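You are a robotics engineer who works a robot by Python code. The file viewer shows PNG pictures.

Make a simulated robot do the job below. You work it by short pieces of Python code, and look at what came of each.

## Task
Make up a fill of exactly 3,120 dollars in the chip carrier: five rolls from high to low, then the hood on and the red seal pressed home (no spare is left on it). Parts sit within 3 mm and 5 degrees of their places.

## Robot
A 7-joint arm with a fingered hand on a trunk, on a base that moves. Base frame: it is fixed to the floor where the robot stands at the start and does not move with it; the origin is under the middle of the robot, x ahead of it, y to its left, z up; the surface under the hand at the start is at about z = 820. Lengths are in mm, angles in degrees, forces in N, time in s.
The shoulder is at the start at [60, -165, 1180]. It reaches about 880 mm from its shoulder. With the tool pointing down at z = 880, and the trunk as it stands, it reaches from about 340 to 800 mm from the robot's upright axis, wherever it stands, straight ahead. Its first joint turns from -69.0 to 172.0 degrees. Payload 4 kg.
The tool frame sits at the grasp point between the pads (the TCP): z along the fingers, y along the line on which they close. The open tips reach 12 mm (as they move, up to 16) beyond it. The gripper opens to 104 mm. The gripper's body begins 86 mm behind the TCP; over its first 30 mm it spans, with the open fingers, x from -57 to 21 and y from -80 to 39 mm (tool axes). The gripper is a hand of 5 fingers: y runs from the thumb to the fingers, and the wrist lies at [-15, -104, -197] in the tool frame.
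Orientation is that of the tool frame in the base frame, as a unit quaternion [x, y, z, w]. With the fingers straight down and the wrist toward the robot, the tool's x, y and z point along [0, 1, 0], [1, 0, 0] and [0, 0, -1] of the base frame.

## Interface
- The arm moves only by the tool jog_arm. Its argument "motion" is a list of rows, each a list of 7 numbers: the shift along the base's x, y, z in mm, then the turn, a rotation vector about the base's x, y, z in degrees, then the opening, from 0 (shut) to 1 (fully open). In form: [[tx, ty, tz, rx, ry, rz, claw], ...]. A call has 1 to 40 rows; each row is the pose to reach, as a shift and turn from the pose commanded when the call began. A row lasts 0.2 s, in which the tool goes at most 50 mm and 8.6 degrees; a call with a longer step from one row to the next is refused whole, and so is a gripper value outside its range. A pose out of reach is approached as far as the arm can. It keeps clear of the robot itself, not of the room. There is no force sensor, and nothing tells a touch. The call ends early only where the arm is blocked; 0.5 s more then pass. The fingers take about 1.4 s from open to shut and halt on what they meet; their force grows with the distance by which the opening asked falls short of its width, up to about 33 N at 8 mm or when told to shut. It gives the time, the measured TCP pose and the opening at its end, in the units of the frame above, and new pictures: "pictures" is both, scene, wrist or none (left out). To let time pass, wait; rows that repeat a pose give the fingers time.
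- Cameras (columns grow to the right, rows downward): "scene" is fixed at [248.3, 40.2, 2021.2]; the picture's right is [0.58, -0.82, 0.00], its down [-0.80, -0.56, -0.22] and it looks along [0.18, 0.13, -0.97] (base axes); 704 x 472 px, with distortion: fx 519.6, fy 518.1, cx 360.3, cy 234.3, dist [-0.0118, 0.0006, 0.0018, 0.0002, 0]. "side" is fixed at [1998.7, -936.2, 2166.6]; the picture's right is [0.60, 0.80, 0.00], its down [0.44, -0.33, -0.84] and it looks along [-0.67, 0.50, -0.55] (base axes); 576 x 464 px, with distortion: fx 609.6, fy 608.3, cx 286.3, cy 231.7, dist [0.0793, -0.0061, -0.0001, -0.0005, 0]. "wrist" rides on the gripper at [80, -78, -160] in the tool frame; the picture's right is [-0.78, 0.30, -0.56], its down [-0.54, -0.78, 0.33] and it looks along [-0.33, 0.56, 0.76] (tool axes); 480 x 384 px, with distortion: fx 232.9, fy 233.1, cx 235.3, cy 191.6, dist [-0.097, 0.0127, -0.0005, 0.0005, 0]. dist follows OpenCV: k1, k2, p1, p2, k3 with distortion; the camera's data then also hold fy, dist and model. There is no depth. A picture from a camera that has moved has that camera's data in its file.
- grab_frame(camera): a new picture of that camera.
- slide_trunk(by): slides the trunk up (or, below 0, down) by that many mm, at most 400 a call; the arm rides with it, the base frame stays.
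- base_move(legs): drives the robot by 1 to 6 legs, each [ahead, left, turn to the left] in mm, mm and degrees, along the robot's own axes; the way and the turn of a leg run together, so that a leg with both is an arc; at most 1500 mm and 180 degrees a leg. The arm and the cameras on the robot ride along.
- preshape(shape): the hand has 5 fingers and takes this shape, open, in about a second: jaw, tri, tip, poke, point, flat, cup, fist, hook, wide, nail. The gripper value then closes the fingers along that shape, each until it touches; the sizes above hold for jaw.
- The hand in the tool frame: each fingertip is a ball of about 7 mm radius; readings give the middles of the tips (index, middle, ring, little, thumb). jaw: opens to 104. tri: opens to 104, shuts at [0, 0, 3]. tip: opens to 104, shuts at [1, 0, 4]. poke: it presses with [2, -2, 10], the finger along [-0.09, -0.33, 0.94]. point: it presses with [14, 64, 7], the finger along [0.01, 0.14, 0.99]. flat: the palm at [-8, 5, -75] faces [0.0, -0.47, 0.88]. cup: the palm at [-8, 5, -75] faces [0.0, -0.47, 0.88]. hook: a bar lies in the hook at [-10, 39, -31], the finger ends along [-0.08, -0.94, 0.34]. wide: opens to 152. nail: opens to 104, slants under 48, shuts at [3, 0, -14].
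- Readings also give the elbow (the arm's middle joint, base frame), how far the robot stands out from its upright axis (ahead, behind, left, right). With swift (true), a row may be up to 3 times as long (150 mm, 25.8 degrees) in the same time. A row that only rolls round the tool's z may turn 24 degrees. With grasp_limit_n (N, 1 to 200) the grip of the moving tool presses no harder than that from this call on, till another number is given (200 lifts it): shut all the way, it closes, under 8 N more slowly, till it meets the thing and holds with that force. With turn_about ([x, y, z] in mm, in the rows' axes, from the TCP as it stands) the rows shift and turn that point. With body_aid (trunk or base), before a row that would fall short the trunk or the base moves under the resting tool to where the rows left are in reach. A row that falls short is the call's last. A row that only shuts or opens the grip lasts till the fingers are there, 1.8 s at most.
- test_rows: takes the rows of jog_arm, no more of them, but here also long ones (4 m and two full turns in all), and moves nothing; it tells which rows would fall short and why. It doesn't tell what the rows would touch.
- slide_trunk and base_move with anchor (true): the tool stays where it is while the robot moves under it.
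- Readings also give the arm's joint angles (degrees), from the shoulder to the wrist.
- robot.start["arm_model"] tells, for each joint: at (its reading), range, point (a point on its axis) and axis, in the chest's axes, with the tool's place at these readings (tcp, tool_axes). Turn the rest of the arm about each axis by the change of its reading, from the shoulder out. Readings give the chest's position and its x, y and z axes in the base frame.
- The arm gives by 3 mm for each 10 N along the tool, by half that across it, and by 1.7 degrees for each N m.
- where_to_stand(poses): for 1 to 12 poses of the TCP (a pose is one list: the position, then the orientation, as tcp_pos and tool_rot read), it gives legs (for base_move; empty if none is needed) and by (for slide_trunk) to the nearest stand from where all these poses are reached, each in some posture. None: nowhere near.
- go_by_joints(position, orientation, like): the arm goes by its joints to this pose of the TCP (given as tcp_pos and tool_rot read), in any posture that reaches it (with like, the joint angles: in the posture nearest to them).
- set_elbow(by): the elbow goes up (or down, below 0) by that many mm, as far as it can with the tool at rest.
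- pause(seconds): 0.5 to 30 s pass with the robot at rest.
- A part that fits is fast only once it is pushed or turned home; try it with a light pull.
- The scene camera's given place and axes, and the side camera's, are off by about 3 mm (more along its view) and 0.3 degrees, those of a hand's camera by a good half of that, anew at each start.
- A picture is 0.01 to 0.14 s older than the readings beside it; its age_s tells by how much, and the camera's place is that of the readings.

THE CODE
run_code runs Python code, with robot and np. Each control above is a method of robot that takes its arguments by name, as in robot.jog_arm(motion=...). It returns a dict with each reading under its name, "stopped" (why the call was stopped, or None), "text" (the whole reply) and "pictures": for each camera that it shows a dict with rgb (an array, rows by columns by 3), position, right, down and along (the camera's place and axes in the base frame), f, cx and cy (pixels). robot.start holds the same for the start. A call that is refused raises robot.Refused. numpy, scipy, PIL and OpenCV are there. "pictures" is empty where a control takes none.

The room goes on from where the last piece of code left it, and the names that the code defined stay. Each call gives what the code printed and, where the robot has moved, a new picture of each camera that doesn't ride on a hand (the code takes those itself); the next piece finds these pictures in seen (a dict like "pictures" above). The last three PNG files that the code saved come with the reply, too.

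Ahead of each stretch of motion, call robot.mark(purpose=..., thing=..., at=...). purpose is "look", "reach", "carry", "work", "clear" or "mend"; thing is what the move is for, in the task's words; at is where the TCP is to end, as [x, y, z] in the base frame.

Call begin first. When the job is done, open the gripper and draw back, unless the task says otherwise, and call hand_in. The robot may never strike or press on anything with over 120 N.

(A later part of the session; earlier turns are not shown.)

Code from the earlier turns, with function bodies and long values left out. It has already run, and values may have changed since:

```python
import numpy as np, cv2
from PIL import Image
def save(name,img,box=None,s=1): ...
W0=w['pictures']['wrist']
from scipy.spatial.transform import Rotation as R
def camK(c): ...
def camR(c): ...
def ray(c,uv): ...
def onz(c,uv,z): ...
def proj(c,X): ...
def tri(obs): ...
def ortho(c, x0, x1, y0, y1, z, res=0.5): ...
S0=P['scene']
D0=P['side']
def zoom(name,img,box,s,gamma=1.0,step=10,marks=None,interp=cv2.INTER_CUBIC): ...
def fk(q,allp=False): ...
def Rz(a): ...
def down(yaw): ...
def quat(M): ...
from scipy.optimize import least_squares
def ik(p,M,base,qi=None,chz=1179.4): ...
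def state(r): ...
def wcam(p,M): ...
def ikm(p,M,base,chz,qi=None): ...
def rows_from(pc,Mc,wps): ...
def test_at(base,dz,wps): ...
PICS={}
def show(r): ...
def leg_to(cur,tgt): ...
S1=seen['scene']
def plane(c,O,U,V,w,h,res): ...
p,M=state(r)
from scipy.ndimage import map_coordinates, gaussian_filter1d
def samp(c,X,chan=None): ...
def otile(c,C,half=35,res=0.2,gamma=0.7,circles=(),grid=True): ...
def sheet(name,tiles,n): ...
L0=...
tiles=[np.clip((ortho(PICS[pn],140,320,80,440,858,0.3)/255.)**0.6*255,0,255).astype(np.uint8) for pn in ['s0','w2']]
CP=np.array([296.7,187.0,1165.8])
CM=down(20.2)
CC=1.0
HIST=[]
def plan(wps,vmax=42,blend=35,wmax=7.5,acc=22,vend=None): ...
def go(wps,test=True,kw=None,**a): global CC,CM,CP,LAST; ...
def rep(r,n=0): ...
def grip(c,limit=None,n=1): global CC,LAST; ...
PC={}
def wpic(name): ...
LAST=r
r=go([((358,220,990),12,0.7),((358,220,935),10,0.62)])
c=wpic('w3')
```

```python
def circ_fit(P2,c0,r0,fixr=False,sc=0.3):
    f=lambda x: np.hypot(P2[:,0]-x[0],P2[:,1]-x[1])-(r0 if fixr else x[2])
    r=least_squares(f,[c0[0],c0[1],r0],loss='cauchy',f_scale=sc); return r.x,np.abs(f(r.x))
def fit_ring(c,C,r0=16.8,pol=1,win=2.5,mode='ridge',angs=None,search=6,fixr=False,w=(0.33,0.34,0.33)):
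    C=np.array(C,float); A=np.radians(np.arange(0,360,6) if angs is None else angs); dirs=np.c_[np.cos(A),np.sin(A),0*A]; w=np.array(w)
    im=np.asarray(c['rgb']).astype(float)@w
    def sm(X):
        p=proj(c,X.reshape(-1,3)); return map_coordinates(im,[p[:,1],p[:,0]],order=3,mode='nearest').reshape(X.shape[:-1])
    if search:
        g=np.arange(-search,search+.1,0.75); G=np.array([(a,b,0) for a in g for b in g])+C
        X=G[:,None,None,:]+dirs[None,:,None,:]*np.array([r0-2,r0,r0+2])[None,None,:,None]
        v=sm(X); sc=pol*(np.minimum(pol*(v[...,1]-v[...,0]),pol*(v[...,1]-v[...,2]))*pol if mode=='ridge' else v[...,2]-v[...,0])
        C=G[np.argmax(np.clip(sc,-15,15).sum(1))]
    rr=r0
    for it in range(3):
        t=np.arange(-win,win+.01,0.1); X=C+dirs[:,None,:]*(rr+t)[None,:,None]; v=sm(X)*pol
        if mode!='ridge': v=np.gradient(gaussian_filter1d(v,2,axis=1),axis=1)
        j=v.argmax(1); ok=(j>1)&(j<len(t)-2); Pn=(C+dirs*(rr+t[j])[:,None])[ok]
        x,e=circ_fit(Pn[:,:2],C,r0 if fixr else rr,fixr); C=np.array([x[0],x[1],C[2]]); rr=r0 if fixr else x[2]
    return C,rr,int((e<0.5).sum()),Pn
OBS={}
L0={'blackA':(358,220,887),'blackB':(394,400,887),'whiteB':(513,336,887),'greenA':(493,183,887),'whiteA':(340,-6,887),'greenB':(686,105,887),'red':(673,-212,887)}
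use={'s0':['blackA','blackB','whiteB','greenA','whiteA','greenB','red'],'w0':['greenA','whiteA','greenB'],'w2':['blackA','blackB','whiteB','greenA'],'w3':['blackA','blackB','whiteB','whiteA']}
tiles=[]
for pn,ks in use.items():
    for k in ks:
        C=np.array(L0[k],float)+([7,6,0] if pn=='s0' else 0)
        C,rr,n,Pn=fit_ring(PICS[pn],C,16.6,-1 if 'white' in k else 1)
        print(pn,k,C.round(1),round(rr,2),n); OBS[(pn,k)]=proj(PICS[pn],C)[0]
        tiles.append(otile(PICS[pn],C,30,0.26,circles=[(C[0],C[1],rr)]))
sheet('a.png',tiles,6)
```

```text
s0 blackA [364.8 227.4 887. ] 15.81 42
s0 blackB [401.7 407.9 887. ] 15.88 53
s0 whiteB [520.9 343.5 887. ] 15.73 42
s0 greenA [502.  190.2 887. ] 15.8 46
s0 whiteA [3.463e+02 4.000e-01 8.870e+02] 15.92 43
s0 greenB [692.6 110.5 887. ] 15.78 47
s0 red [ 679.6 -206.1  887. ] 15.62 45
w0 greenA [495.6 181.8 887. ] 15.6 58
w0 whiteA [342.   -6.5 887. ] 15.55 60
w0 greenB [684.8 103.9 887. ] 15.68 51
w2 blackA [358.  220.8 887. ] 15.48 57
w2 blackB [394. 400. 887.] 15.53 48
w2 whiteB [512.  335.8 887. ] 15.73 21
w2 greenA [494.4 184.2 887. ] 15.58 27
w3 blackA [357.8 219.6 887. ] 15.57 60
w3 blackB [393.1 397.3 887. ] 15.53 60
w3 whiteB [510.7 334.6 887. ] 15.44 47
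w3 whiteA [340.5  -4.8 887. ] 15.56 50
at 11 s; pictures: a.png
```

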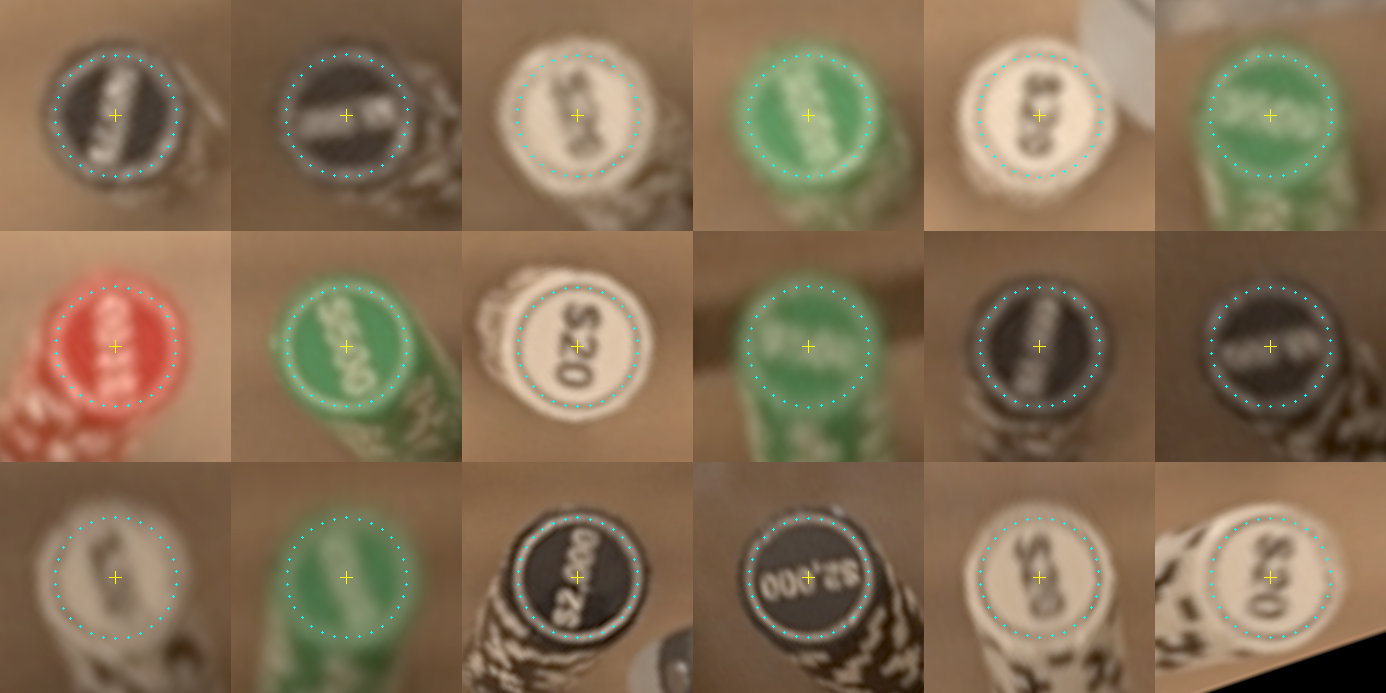

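```python
r=go([((357.8,219.8,872),10,0.62)],vmax=30)
c=wpic('w4')
r=grip(0.0,15)
c=wpic('w5')
sheet('a.png',[zoom(None,PICS[k]['rgb'],(140,160,300,310),4.5,0.8,20) for k in ['w4','w5']],2)
for k in ['w4','w5']:
    print(fit_ring(PICS[k],(357.8,219.8,886),15.6,1)[:3])
```

```text
rows 4 t 11.8 stopped None cmd [357.8 219.8 872. ] err [-2.4  1.   1.9] [0.16 0.01 0.39] w 63.7 q [70.1, 29.7, -94.8, 110.7, 31.3, -85.9, 96.8] chest [-122.5, 50.7, 1224.8]
w4 cam in cmd tool [  80.4  -80.  -162.7]
rows 1 t 13.5 stopped None cmd [357.8 219.8 872. ] err [-1.9  1.3  1.5] [0.16 0.01 0.39] w 32.6 q [70.1, 29.7, -94.8, 110.6, 31.3, -85.9, 96.8] chest [-122.5, 50.8, 1224.8]
[[7.9, 21.1, 3.7], [-9.7, 23.0, 3.8], [-25.0, -8.6, -58.0], [-36.1, -7.8, -64.7], [-0.4, -24.8, 3.1]]
w5 cam in cmd tool [  80.6  -79.4 -162.2]
(array([357.75449247, 221.02273806, 886.        ]), np.float64(15.626174419623268), 52)
(array([356.69738152, 220.55877205, 886.        ]), np.float64(15.603006752030254), 48)
at 14 s; pictures: scene, side, a.png
```

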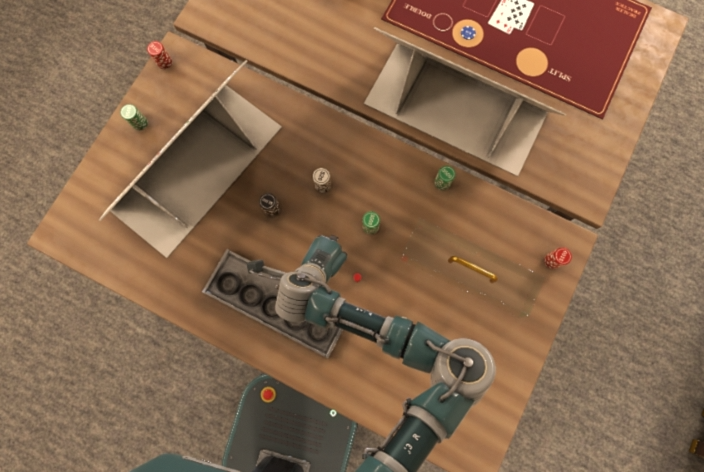

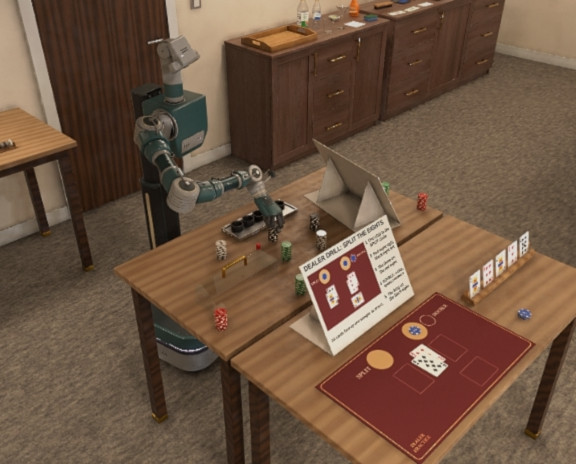

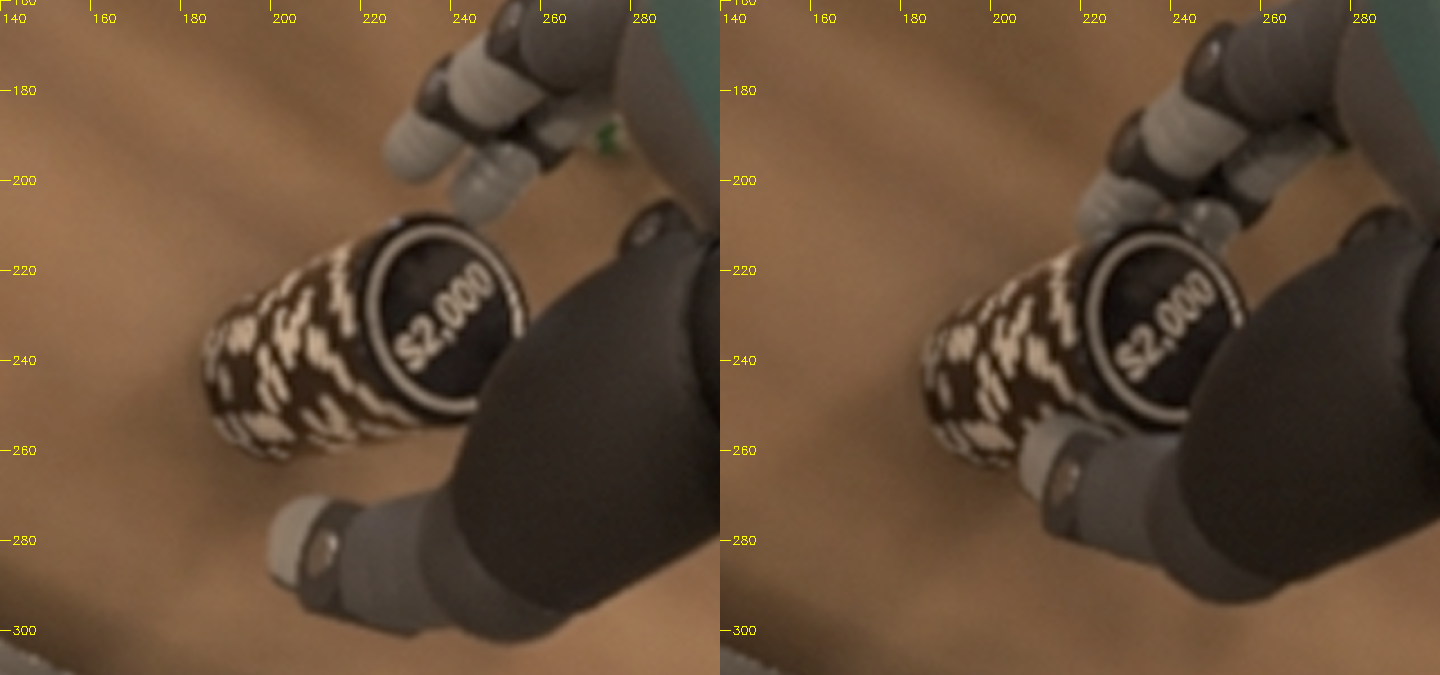

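```python
robot.mark(purpose='carry',thing='black $2,000 roll',at=[192,364,885])
r=go([((357.8,219.8,950),10,None),((280,325,955),25,None),((192,364,945),35,None),((192,364,928),35,None)],blend=[35,50,15])
c=wpic('w6'); zoom('a.png',c['rgb'],(0,0,480,384),3,0.7,20);
o=np.clip((ortho(c,130,310,180,440,858,0.2)/255.)**0.6*255,0,255).astype(np.uint8); Image.fromarray(o).save('b.png')
```

```text
rows 9 t 15.8 stopped None cmd [192. 364. 928.] err [-2.4  0.2  1.6] [0.   0.26 0.13] w 30.9 q [73.8, 3.6, -95.0, 111.0, 35.9, -92.3, 92.4] chest [-122.7, 50.9, 1228.9]
w6 cam in cmd tool [  81.1  -78.6 -162.2]
at 16 s; pictures: scene, side, a.png, b.png
```

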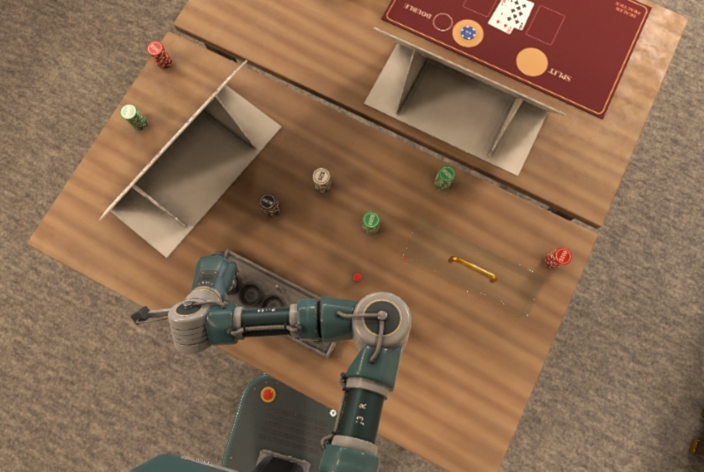

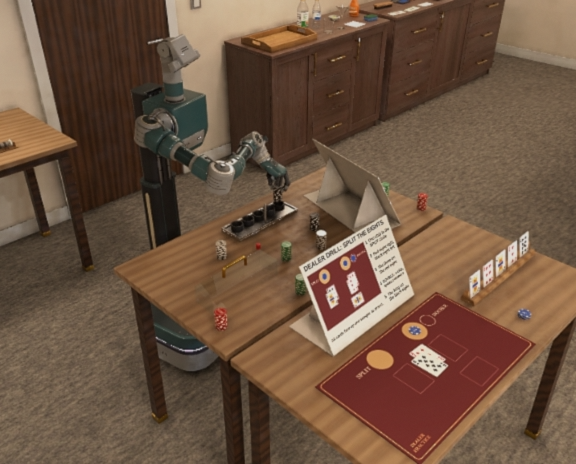

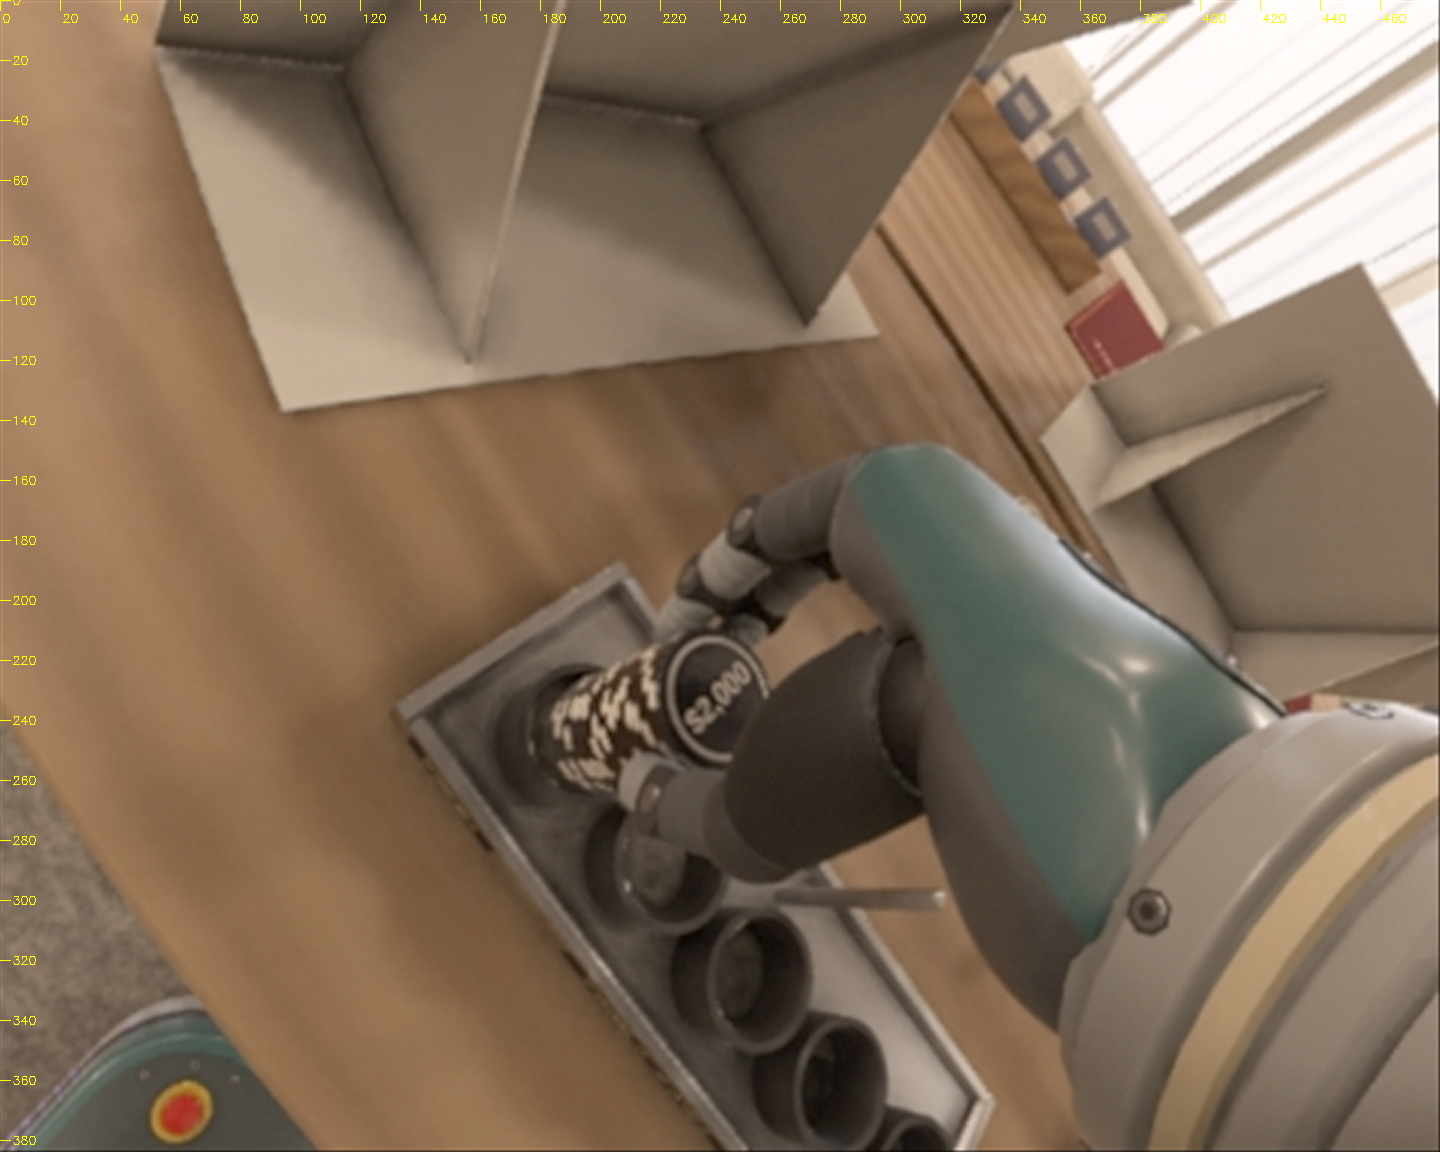

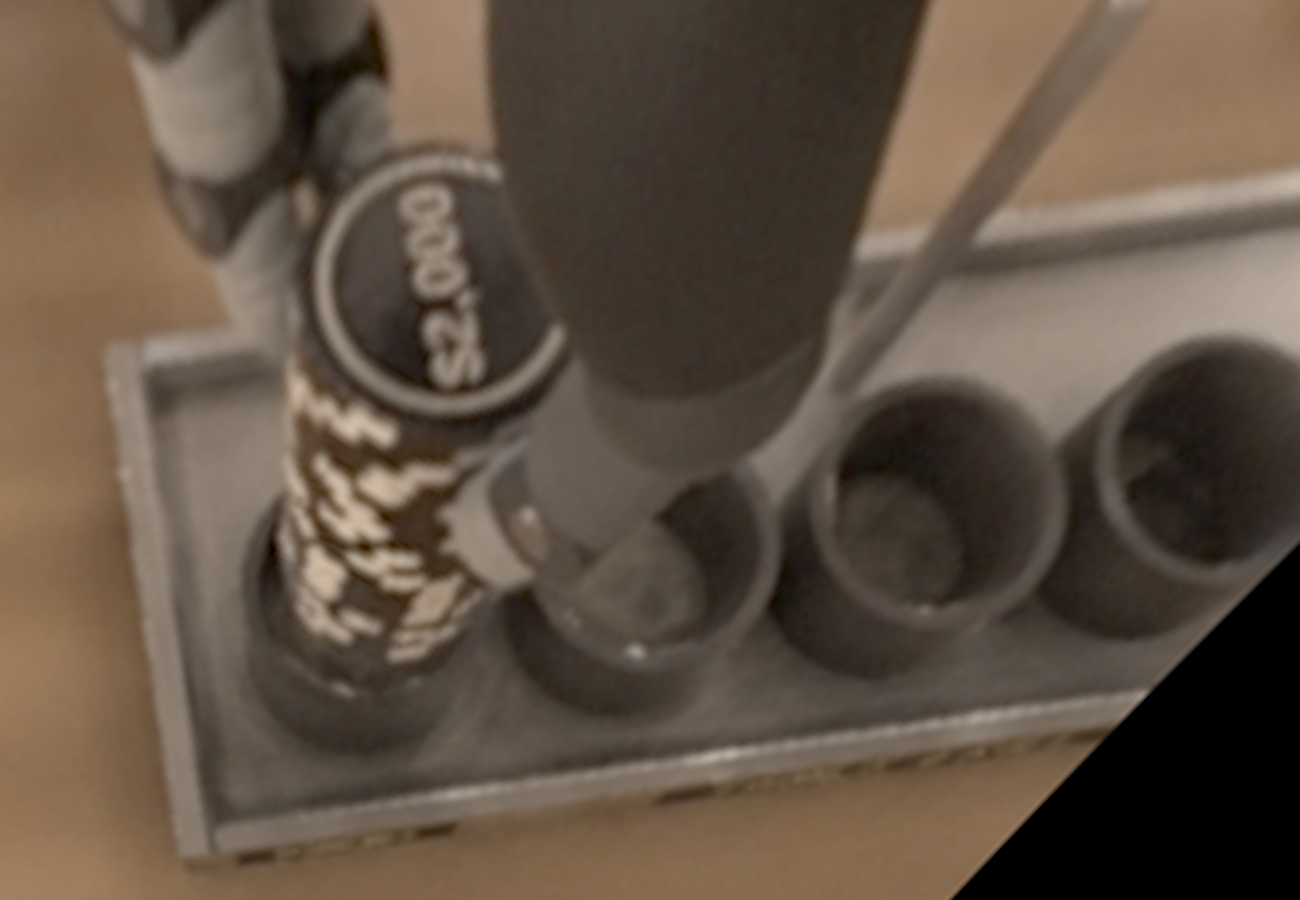

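```python
c=PICS['w6']
zoom('a.png',c['rgb'],(125,225,185,300),14,0.7,10);
a=onz(c,(131,237.5),836); b=onz(c,(240.5,383),836); print(a,b)
U=(b-a); U/=np.linalg.norm(U); V=np.array([0,0,-1.])
o=plane(c,a+np.array([0,0,6]),U,V,230,30,0.16)
o=np.clip((o/255.)**0.8*255*1.8,0,255).astype(np.uint8)
Image.fromarray(o).save('b.png')
```

```text
[142.23174618 403.62016929 836.        ] [171.70271142 202.67190016 836.        ]
at 16 s; pictures: a.png, b.png
```

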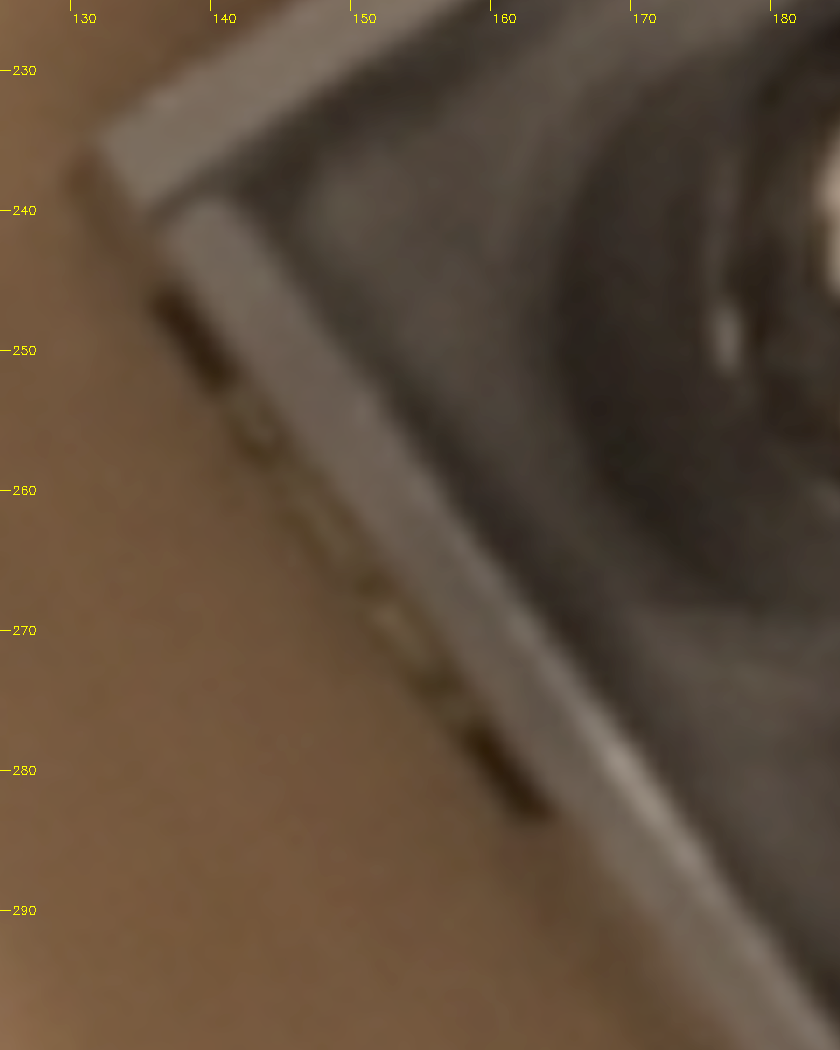

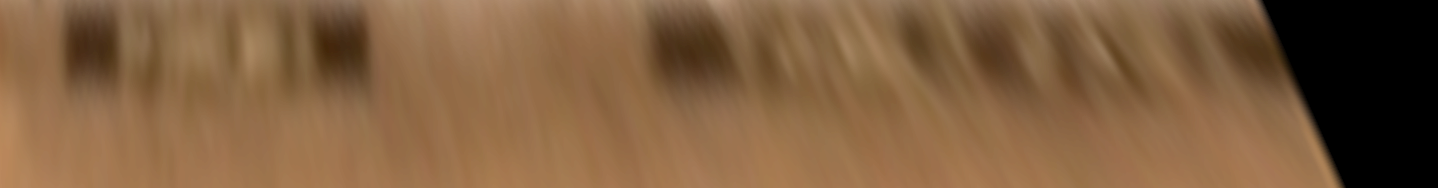

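```python
import subprocess,glob
from PIL import ImageDraw, ImageFont
fonts=[f for f in glob.glob('/usr/share/fonts/**/*.ttf',recursive=True) if 'Bold' in f and 'Sans' in f and 'Ital' not in f and 'Obl' not in f and 'Mono' not in f]
print(fonts[:8])
o=plane(c,a+np.array([0,0,6]),U,V,70,20,0.1).astype(float)
prof=o[50:110,:,:2].mean((0,2)); xs=np.arange(len(prof))*0.1
print(np.round(prof[150:540:5]).astype(int))
def word_prof(w):
    # block letters with Arial-Bold-like widths (em/1000)
    im=np.zeros((716,3000),np.uint8); x=0
    for ch in w:
        if ch=='H': cv2.rectangle(im,(x+73,0),(x+218,716),255,-1); cv2.rectangle(im,(x+501,0),(x+646,716),255,-1); cv2.rectangle(im,(x+73,282),(x+646,403),255,-1); x+=722
        if ch=='I': cv2.rectangle(im,(x+68,0),(x+213,716),255,-1); x+=278
        if ch=='L': cv2.rectangle(im,(x+77,0),(x+221,716),255,-1); cv2.rectangle(im,(x+77,595),(x+581,716),255,-1); x+=611
        if ch in 'OG':
            cv2.ellipse(im,(x+390,358),(347,365),0,0,360,255,-1); cv2.ellipse(im,(x+390,358),(198,245),0,0,360,0,-1)
            if ch=='G': cv2.rectangle(im,(x+500,210),(x+760,332),0,-1); cv2.rectangle(im,(x+405,332),(x+718,453),255,-1)
            x+=778
        if ch=='W': cv2.polylines(im,[np.array([(x+75,0),(x+253,716),(x+472,0),(x+692,716),(x+870,0)])],False,255,130); x+=944
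    cols=np.where(im.any(0))[0]; return im[:,cols[0]:cols[-1]+1]
for w in ['HIGH','LOW']:
    t=word_prof(w).mean(0); best=(-1,)
    for x0 in np.arange(17.5,21,0.2):
        for x1 in np.arange(48.5,52,0.2):
            m=gaussian_filter1d(np.interp(xs,np.linspace(x0,x1,len(t)),t,0,0),9); s=(xs>15)&(xs<54)
            best=max(best,(np.corrcoef(m[s],prof[s])[0,1],x0,x1))
    print(w,best)
```

```text
[]
[22 22 22 22 22 24 26 30 37 44 48 49 49 48 47 47 47 45 41 39 40 42 46 48
 50 50 51 53 55 55 55 55 55 56 55 55 55 55 54 52 50 48 46 43 41 43 46 50
 56 61 62 61 59 58 57 56 54 53 49 46 42 38 35 36 38 42 45 46 44 40 35 29
 25 22 21 20 20 20]
HIGH (np.float64(0.7552054721423316), np.float64(20.49999999999999), np.float64(49.30000000000001))
LOW (np.float64(0.7784378406376242), np.float64(19.89999999999999), np.float64(49.30000000000001))
at 16 s; pictures: none, as the robot has not moved
```

```python
lab=np.array([a+U*10+[0,0,-2],a+U*60+[0,0,-2],a+U*60+[0,0,-14],a+U*10+[0,0,-14]])
tiles=[]
cands=[((105,315,925),20),((115,330,925),25),((110,400,925),55),((125,320,925),30),((100,335,925),20),((120,345,925),15)]
for p,y in cands:
    cc=wcam(p,down(y)); im=np.ascontiguousarray(c['rgb']).copy(); uv=proj(cc,lab); cv2.polylines(im,[uv.round().astype(np.int32)],True,(0,255,255),1); tiles.append(im)
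    rows,_,_,_=plan([(p,y,None)]); d=cc['position']-lab.mean(0)
    print(p,y,'angle',np.degrees(np.arcsin(-(d@[0.99,0.145,0])/np.linalg.norm(d))).round(0),robot.test_rows(motion=rows.tolist())['text'].split('fingertips')[0])
sheet('a.png',tiles,3)
```

```text
(105, 315, 925) 20 angle 29.0 every row is in reach

(115, 330, 925) 25 angle 27.0 every row is in reach

(110, 400, 925) 55 angle 29.0 every row is in reach

(125, 320, 925) 30 angle 27.0 every row is in reach

(100, 335, 925) 20 angle 29.0 every row is in reach

(120, 345, 925) 15 angle 24.0 every row is in reach
at 16 s; pictures: scene, side, a.png
```

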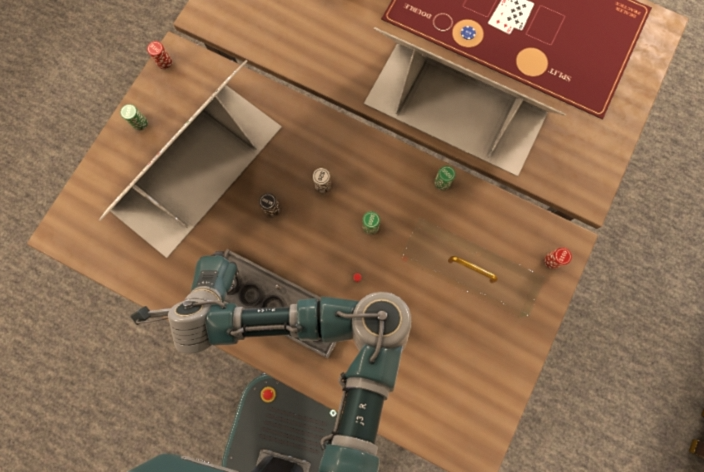

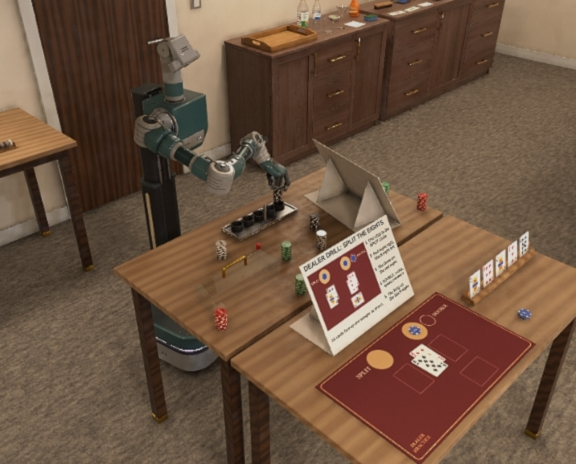

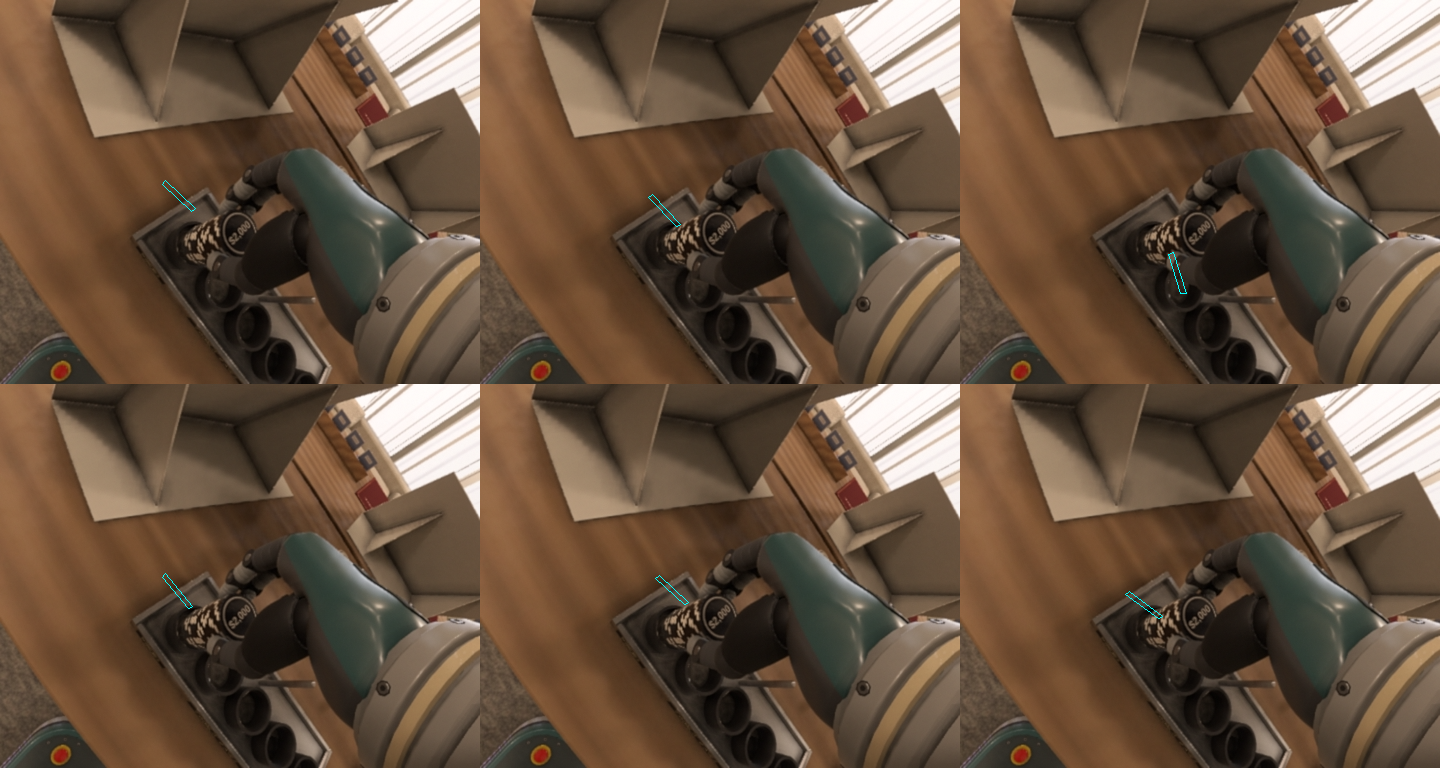

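```python
robot.mark(purpose='look',thing='HIGH/LOW plate on the chip carrier',at=[105,320,912])
r=go([((140,338,926),27,None),((105,320,912),22,None)])
c=wpic('w7'); zoom('a.png',c['rgb'],(130,130,330,384),5,0.7,20);
o=plane(c,a+np.array([0,0,8]),U,V,90,30,0.08)
o=np.clip((o/255.)**0.8*255*1.6,0,255).astype(np.uint8)
Image.fromarray(o).save('b.png')
```

```text
rows 4 t 17.7 stopped None cmd [105. 320. 912.] err [-1.2  0.7  0.4] [0.06 0.09 0.17] w 30.9 q [64.0, -4.0, -97.8, 119.3, 30.0, -114.6, 111.5] chest [-124.2, 51.7, 1225.5]
w7 cam in cmd tool [  79.5  -79.5 -161.1]
at 18 s; pictures: scene, side, a.png, b.png
```

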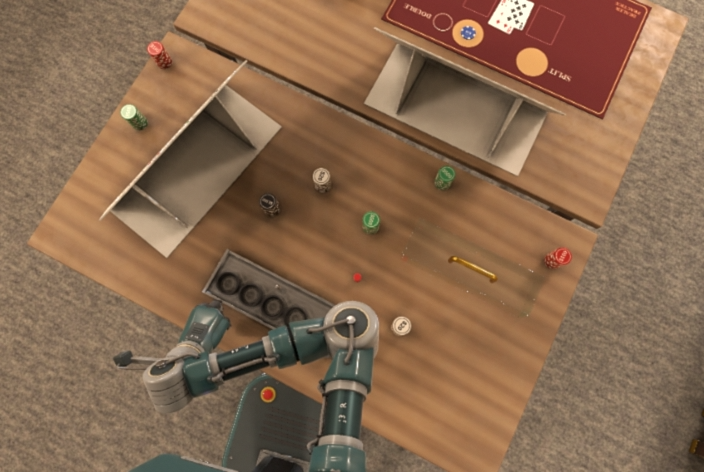

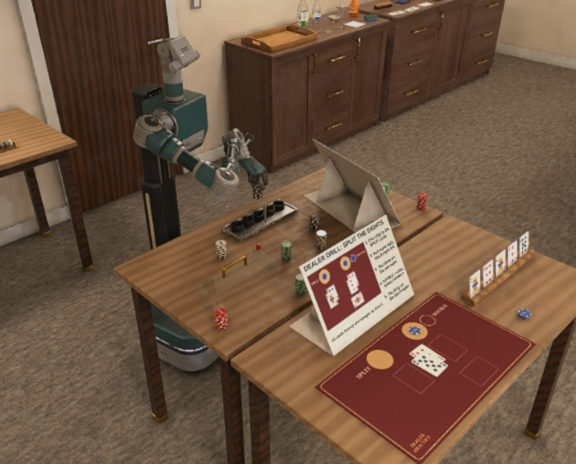

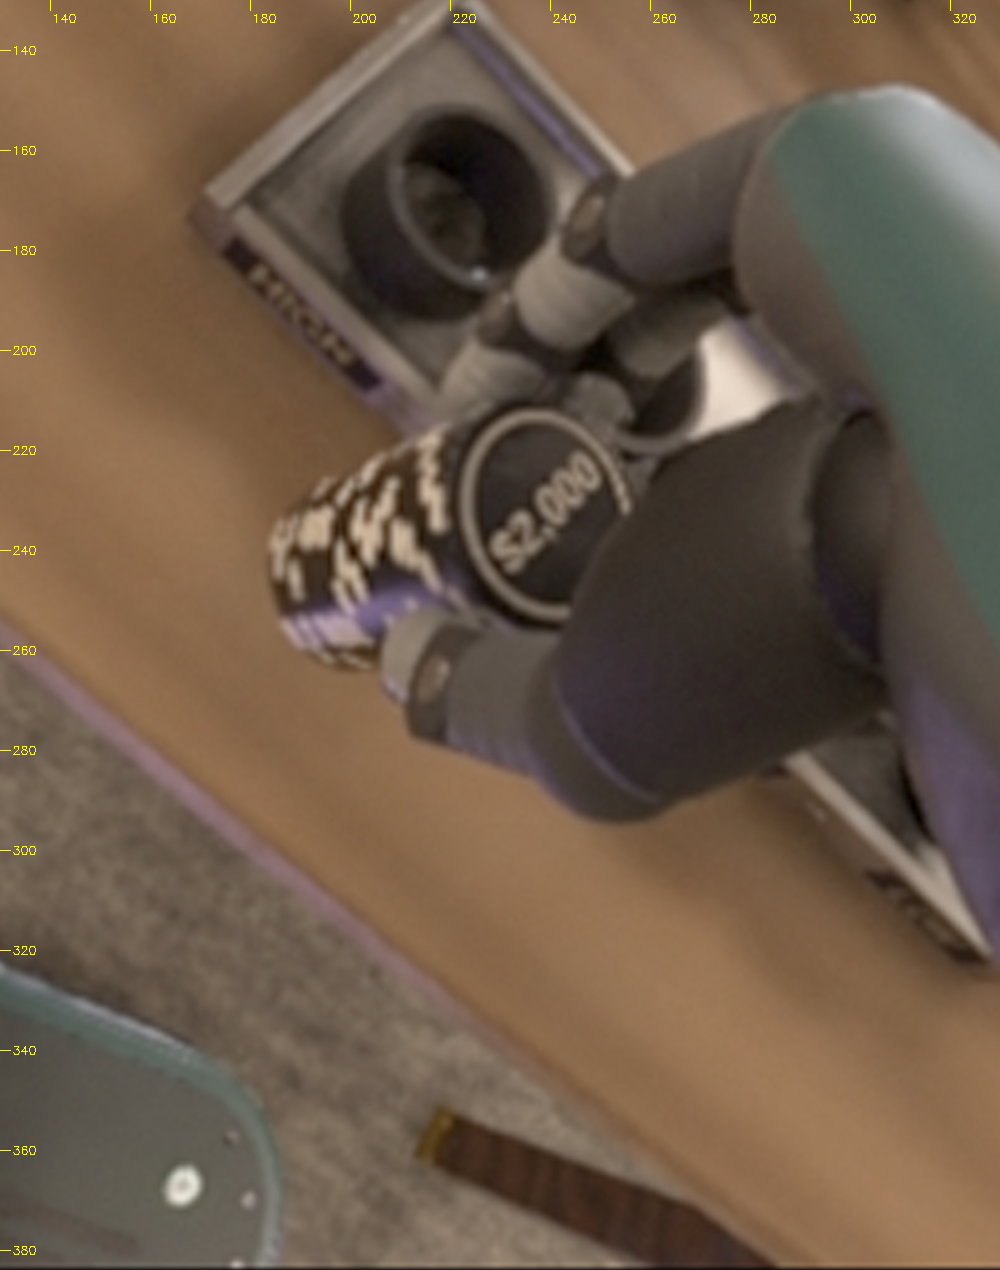

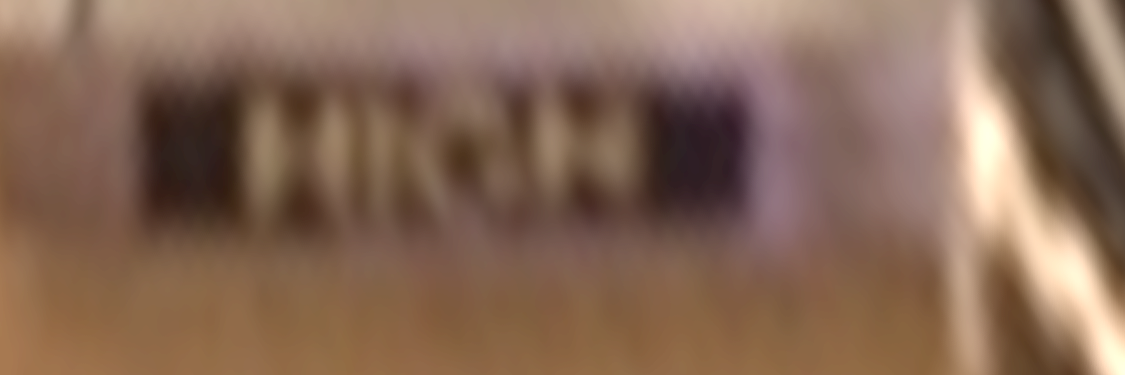

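```python
CAMP=np.array([80.,-78.,-160.])
# mount rotation averaged over the pictures
Rs=[]
for k in ['w2','w3','w4','w5','w6','w7']:
    p_,M_=state(PC[k][2]); Rs.append(camR(PICS[k])@M_); print(k,(M_.T@(PICS[k]['position']-p_)).round(1),np.degrees(R.from_matrix(Rs[-1]@Rs[0].T).as_rotvec()).round(2))
CAMR=R.from_matrix(np.array(Rs)).mean().as_matrix()
def cc(k):
    c=wcam(PC[k][0],PC[k][1]); c['rgb']=PICS[k]['rgb']; return c
tiles=[]
for k,C in [('w7',(192,364,858)),('w6',(192,364,858)),('w6',(200,307,858)),('w6',(208.5,249.5,858)),('w6',(217,192,858)),('w3',(208.5,249.5,858)),('w4',(208.5,249.5,858)),('w2',(192,364,858)),('w2',(208.5,249.5,858))]:
    tiles.append(otile(cc(k),C,36,0.16,0.5,circles=[(C[0],C[1],25),(C[0],C[1],22)]))
sheet('a.png',tiles,3)
```

```text
w2 [  80.1  -77.  -161.5] [0. 0. 0.]
w3 [  79.1  -78.  -160.2] [-0.07 -0.08  0.05]
w4 [  80.   -77.2 -160.6] [-0.02  0.03  0.01]
w5 [  80.   -77.2 -160.5] [-0.01  0.02 -0.01]
w6 [  80.2  -77.1 -160.1] [ 0.09 -0.19  0.09]
w7 [  78.9  -78.6 -160.5] [-0.16 -0.02 -0.17]
at 18 s; pictures: a.png
```

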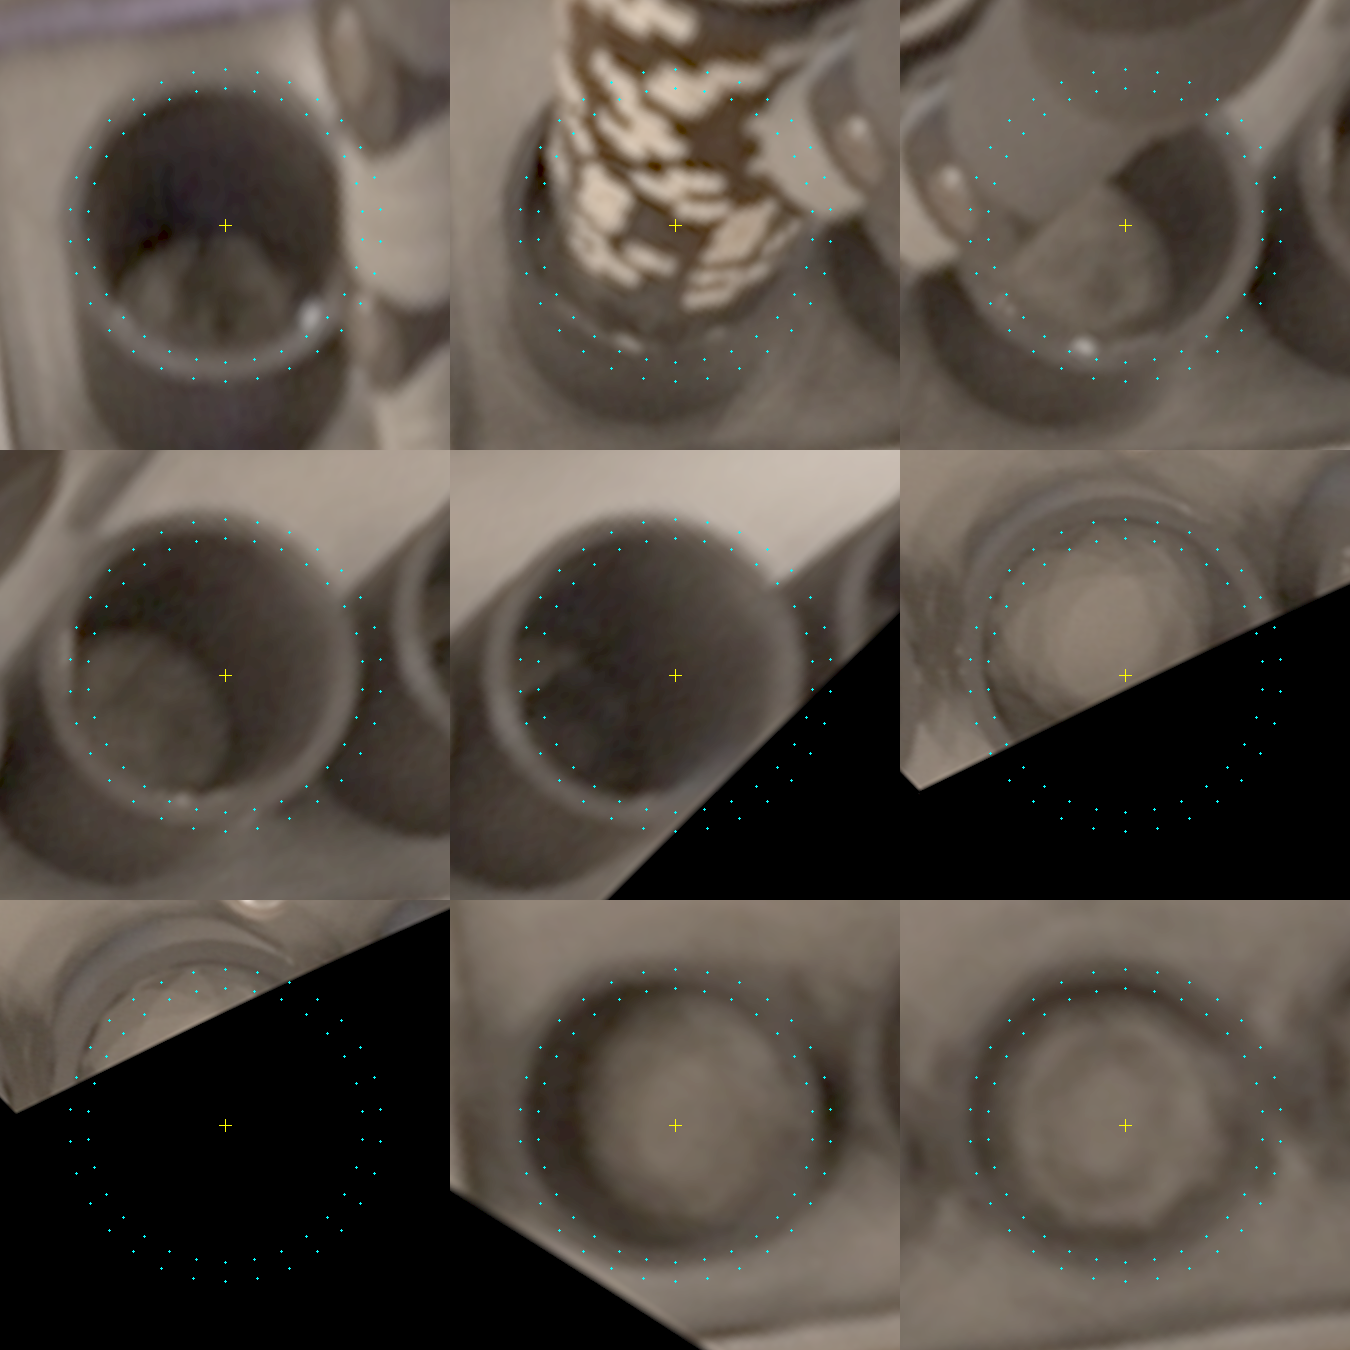

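```python
CO={'NL':(144,403,836),'FL':(253,418,836),'FR':(297,107,836),'NR':(188,92,836)}
items=[('w7','NL'),('w7','FL'),('w6','NL'),('w6','FL'),('w6','FR'),('w3','FR'),('w4','FR'),('w2','FL'),('w2','FR'),('w2','NR'),('w7','NR'),('w3','FL')]
def gridtile(c,C,half=15,res=0.09,gamma=0.7):
    o=otile(c,C,half,res,gamma,grid=False); n=half/res
    for i in range(-3,4):
        for j in range(-3,4): cv2.drawMarker(o,(int(round(n+i*5/res)),int(round(n+j*5/res))),(255,255,0) if (i,j)!=(0,0) else (255,0,0),cv2.MARKER_CROSS,5,1)
    return o
tiles=[]
for k,n in items:
    t=gridtile(cc(k),CO[n]); cv2.putText(t,k+n,(5,15),0,0.5,(255,255,255),1); tiles.append(t)
sheet('a.png',tiles,4)
tiles=[]
for k,box in [('w2',(86,236,110,260)),('w3',(85,316,113,344)),('w6',(296,286,324,314))]:
    tiles.append(zoom(None,PICS[k]['rgb'],box,16,0.8,4))
sheet('b.png',tiles,3)
zoom('c.png',PICS['w4']['rgb'],(0,0,480,384),2.5,0.7,20);
```

```text
at 18 s; pictures: a.png, b.png, c.png
```

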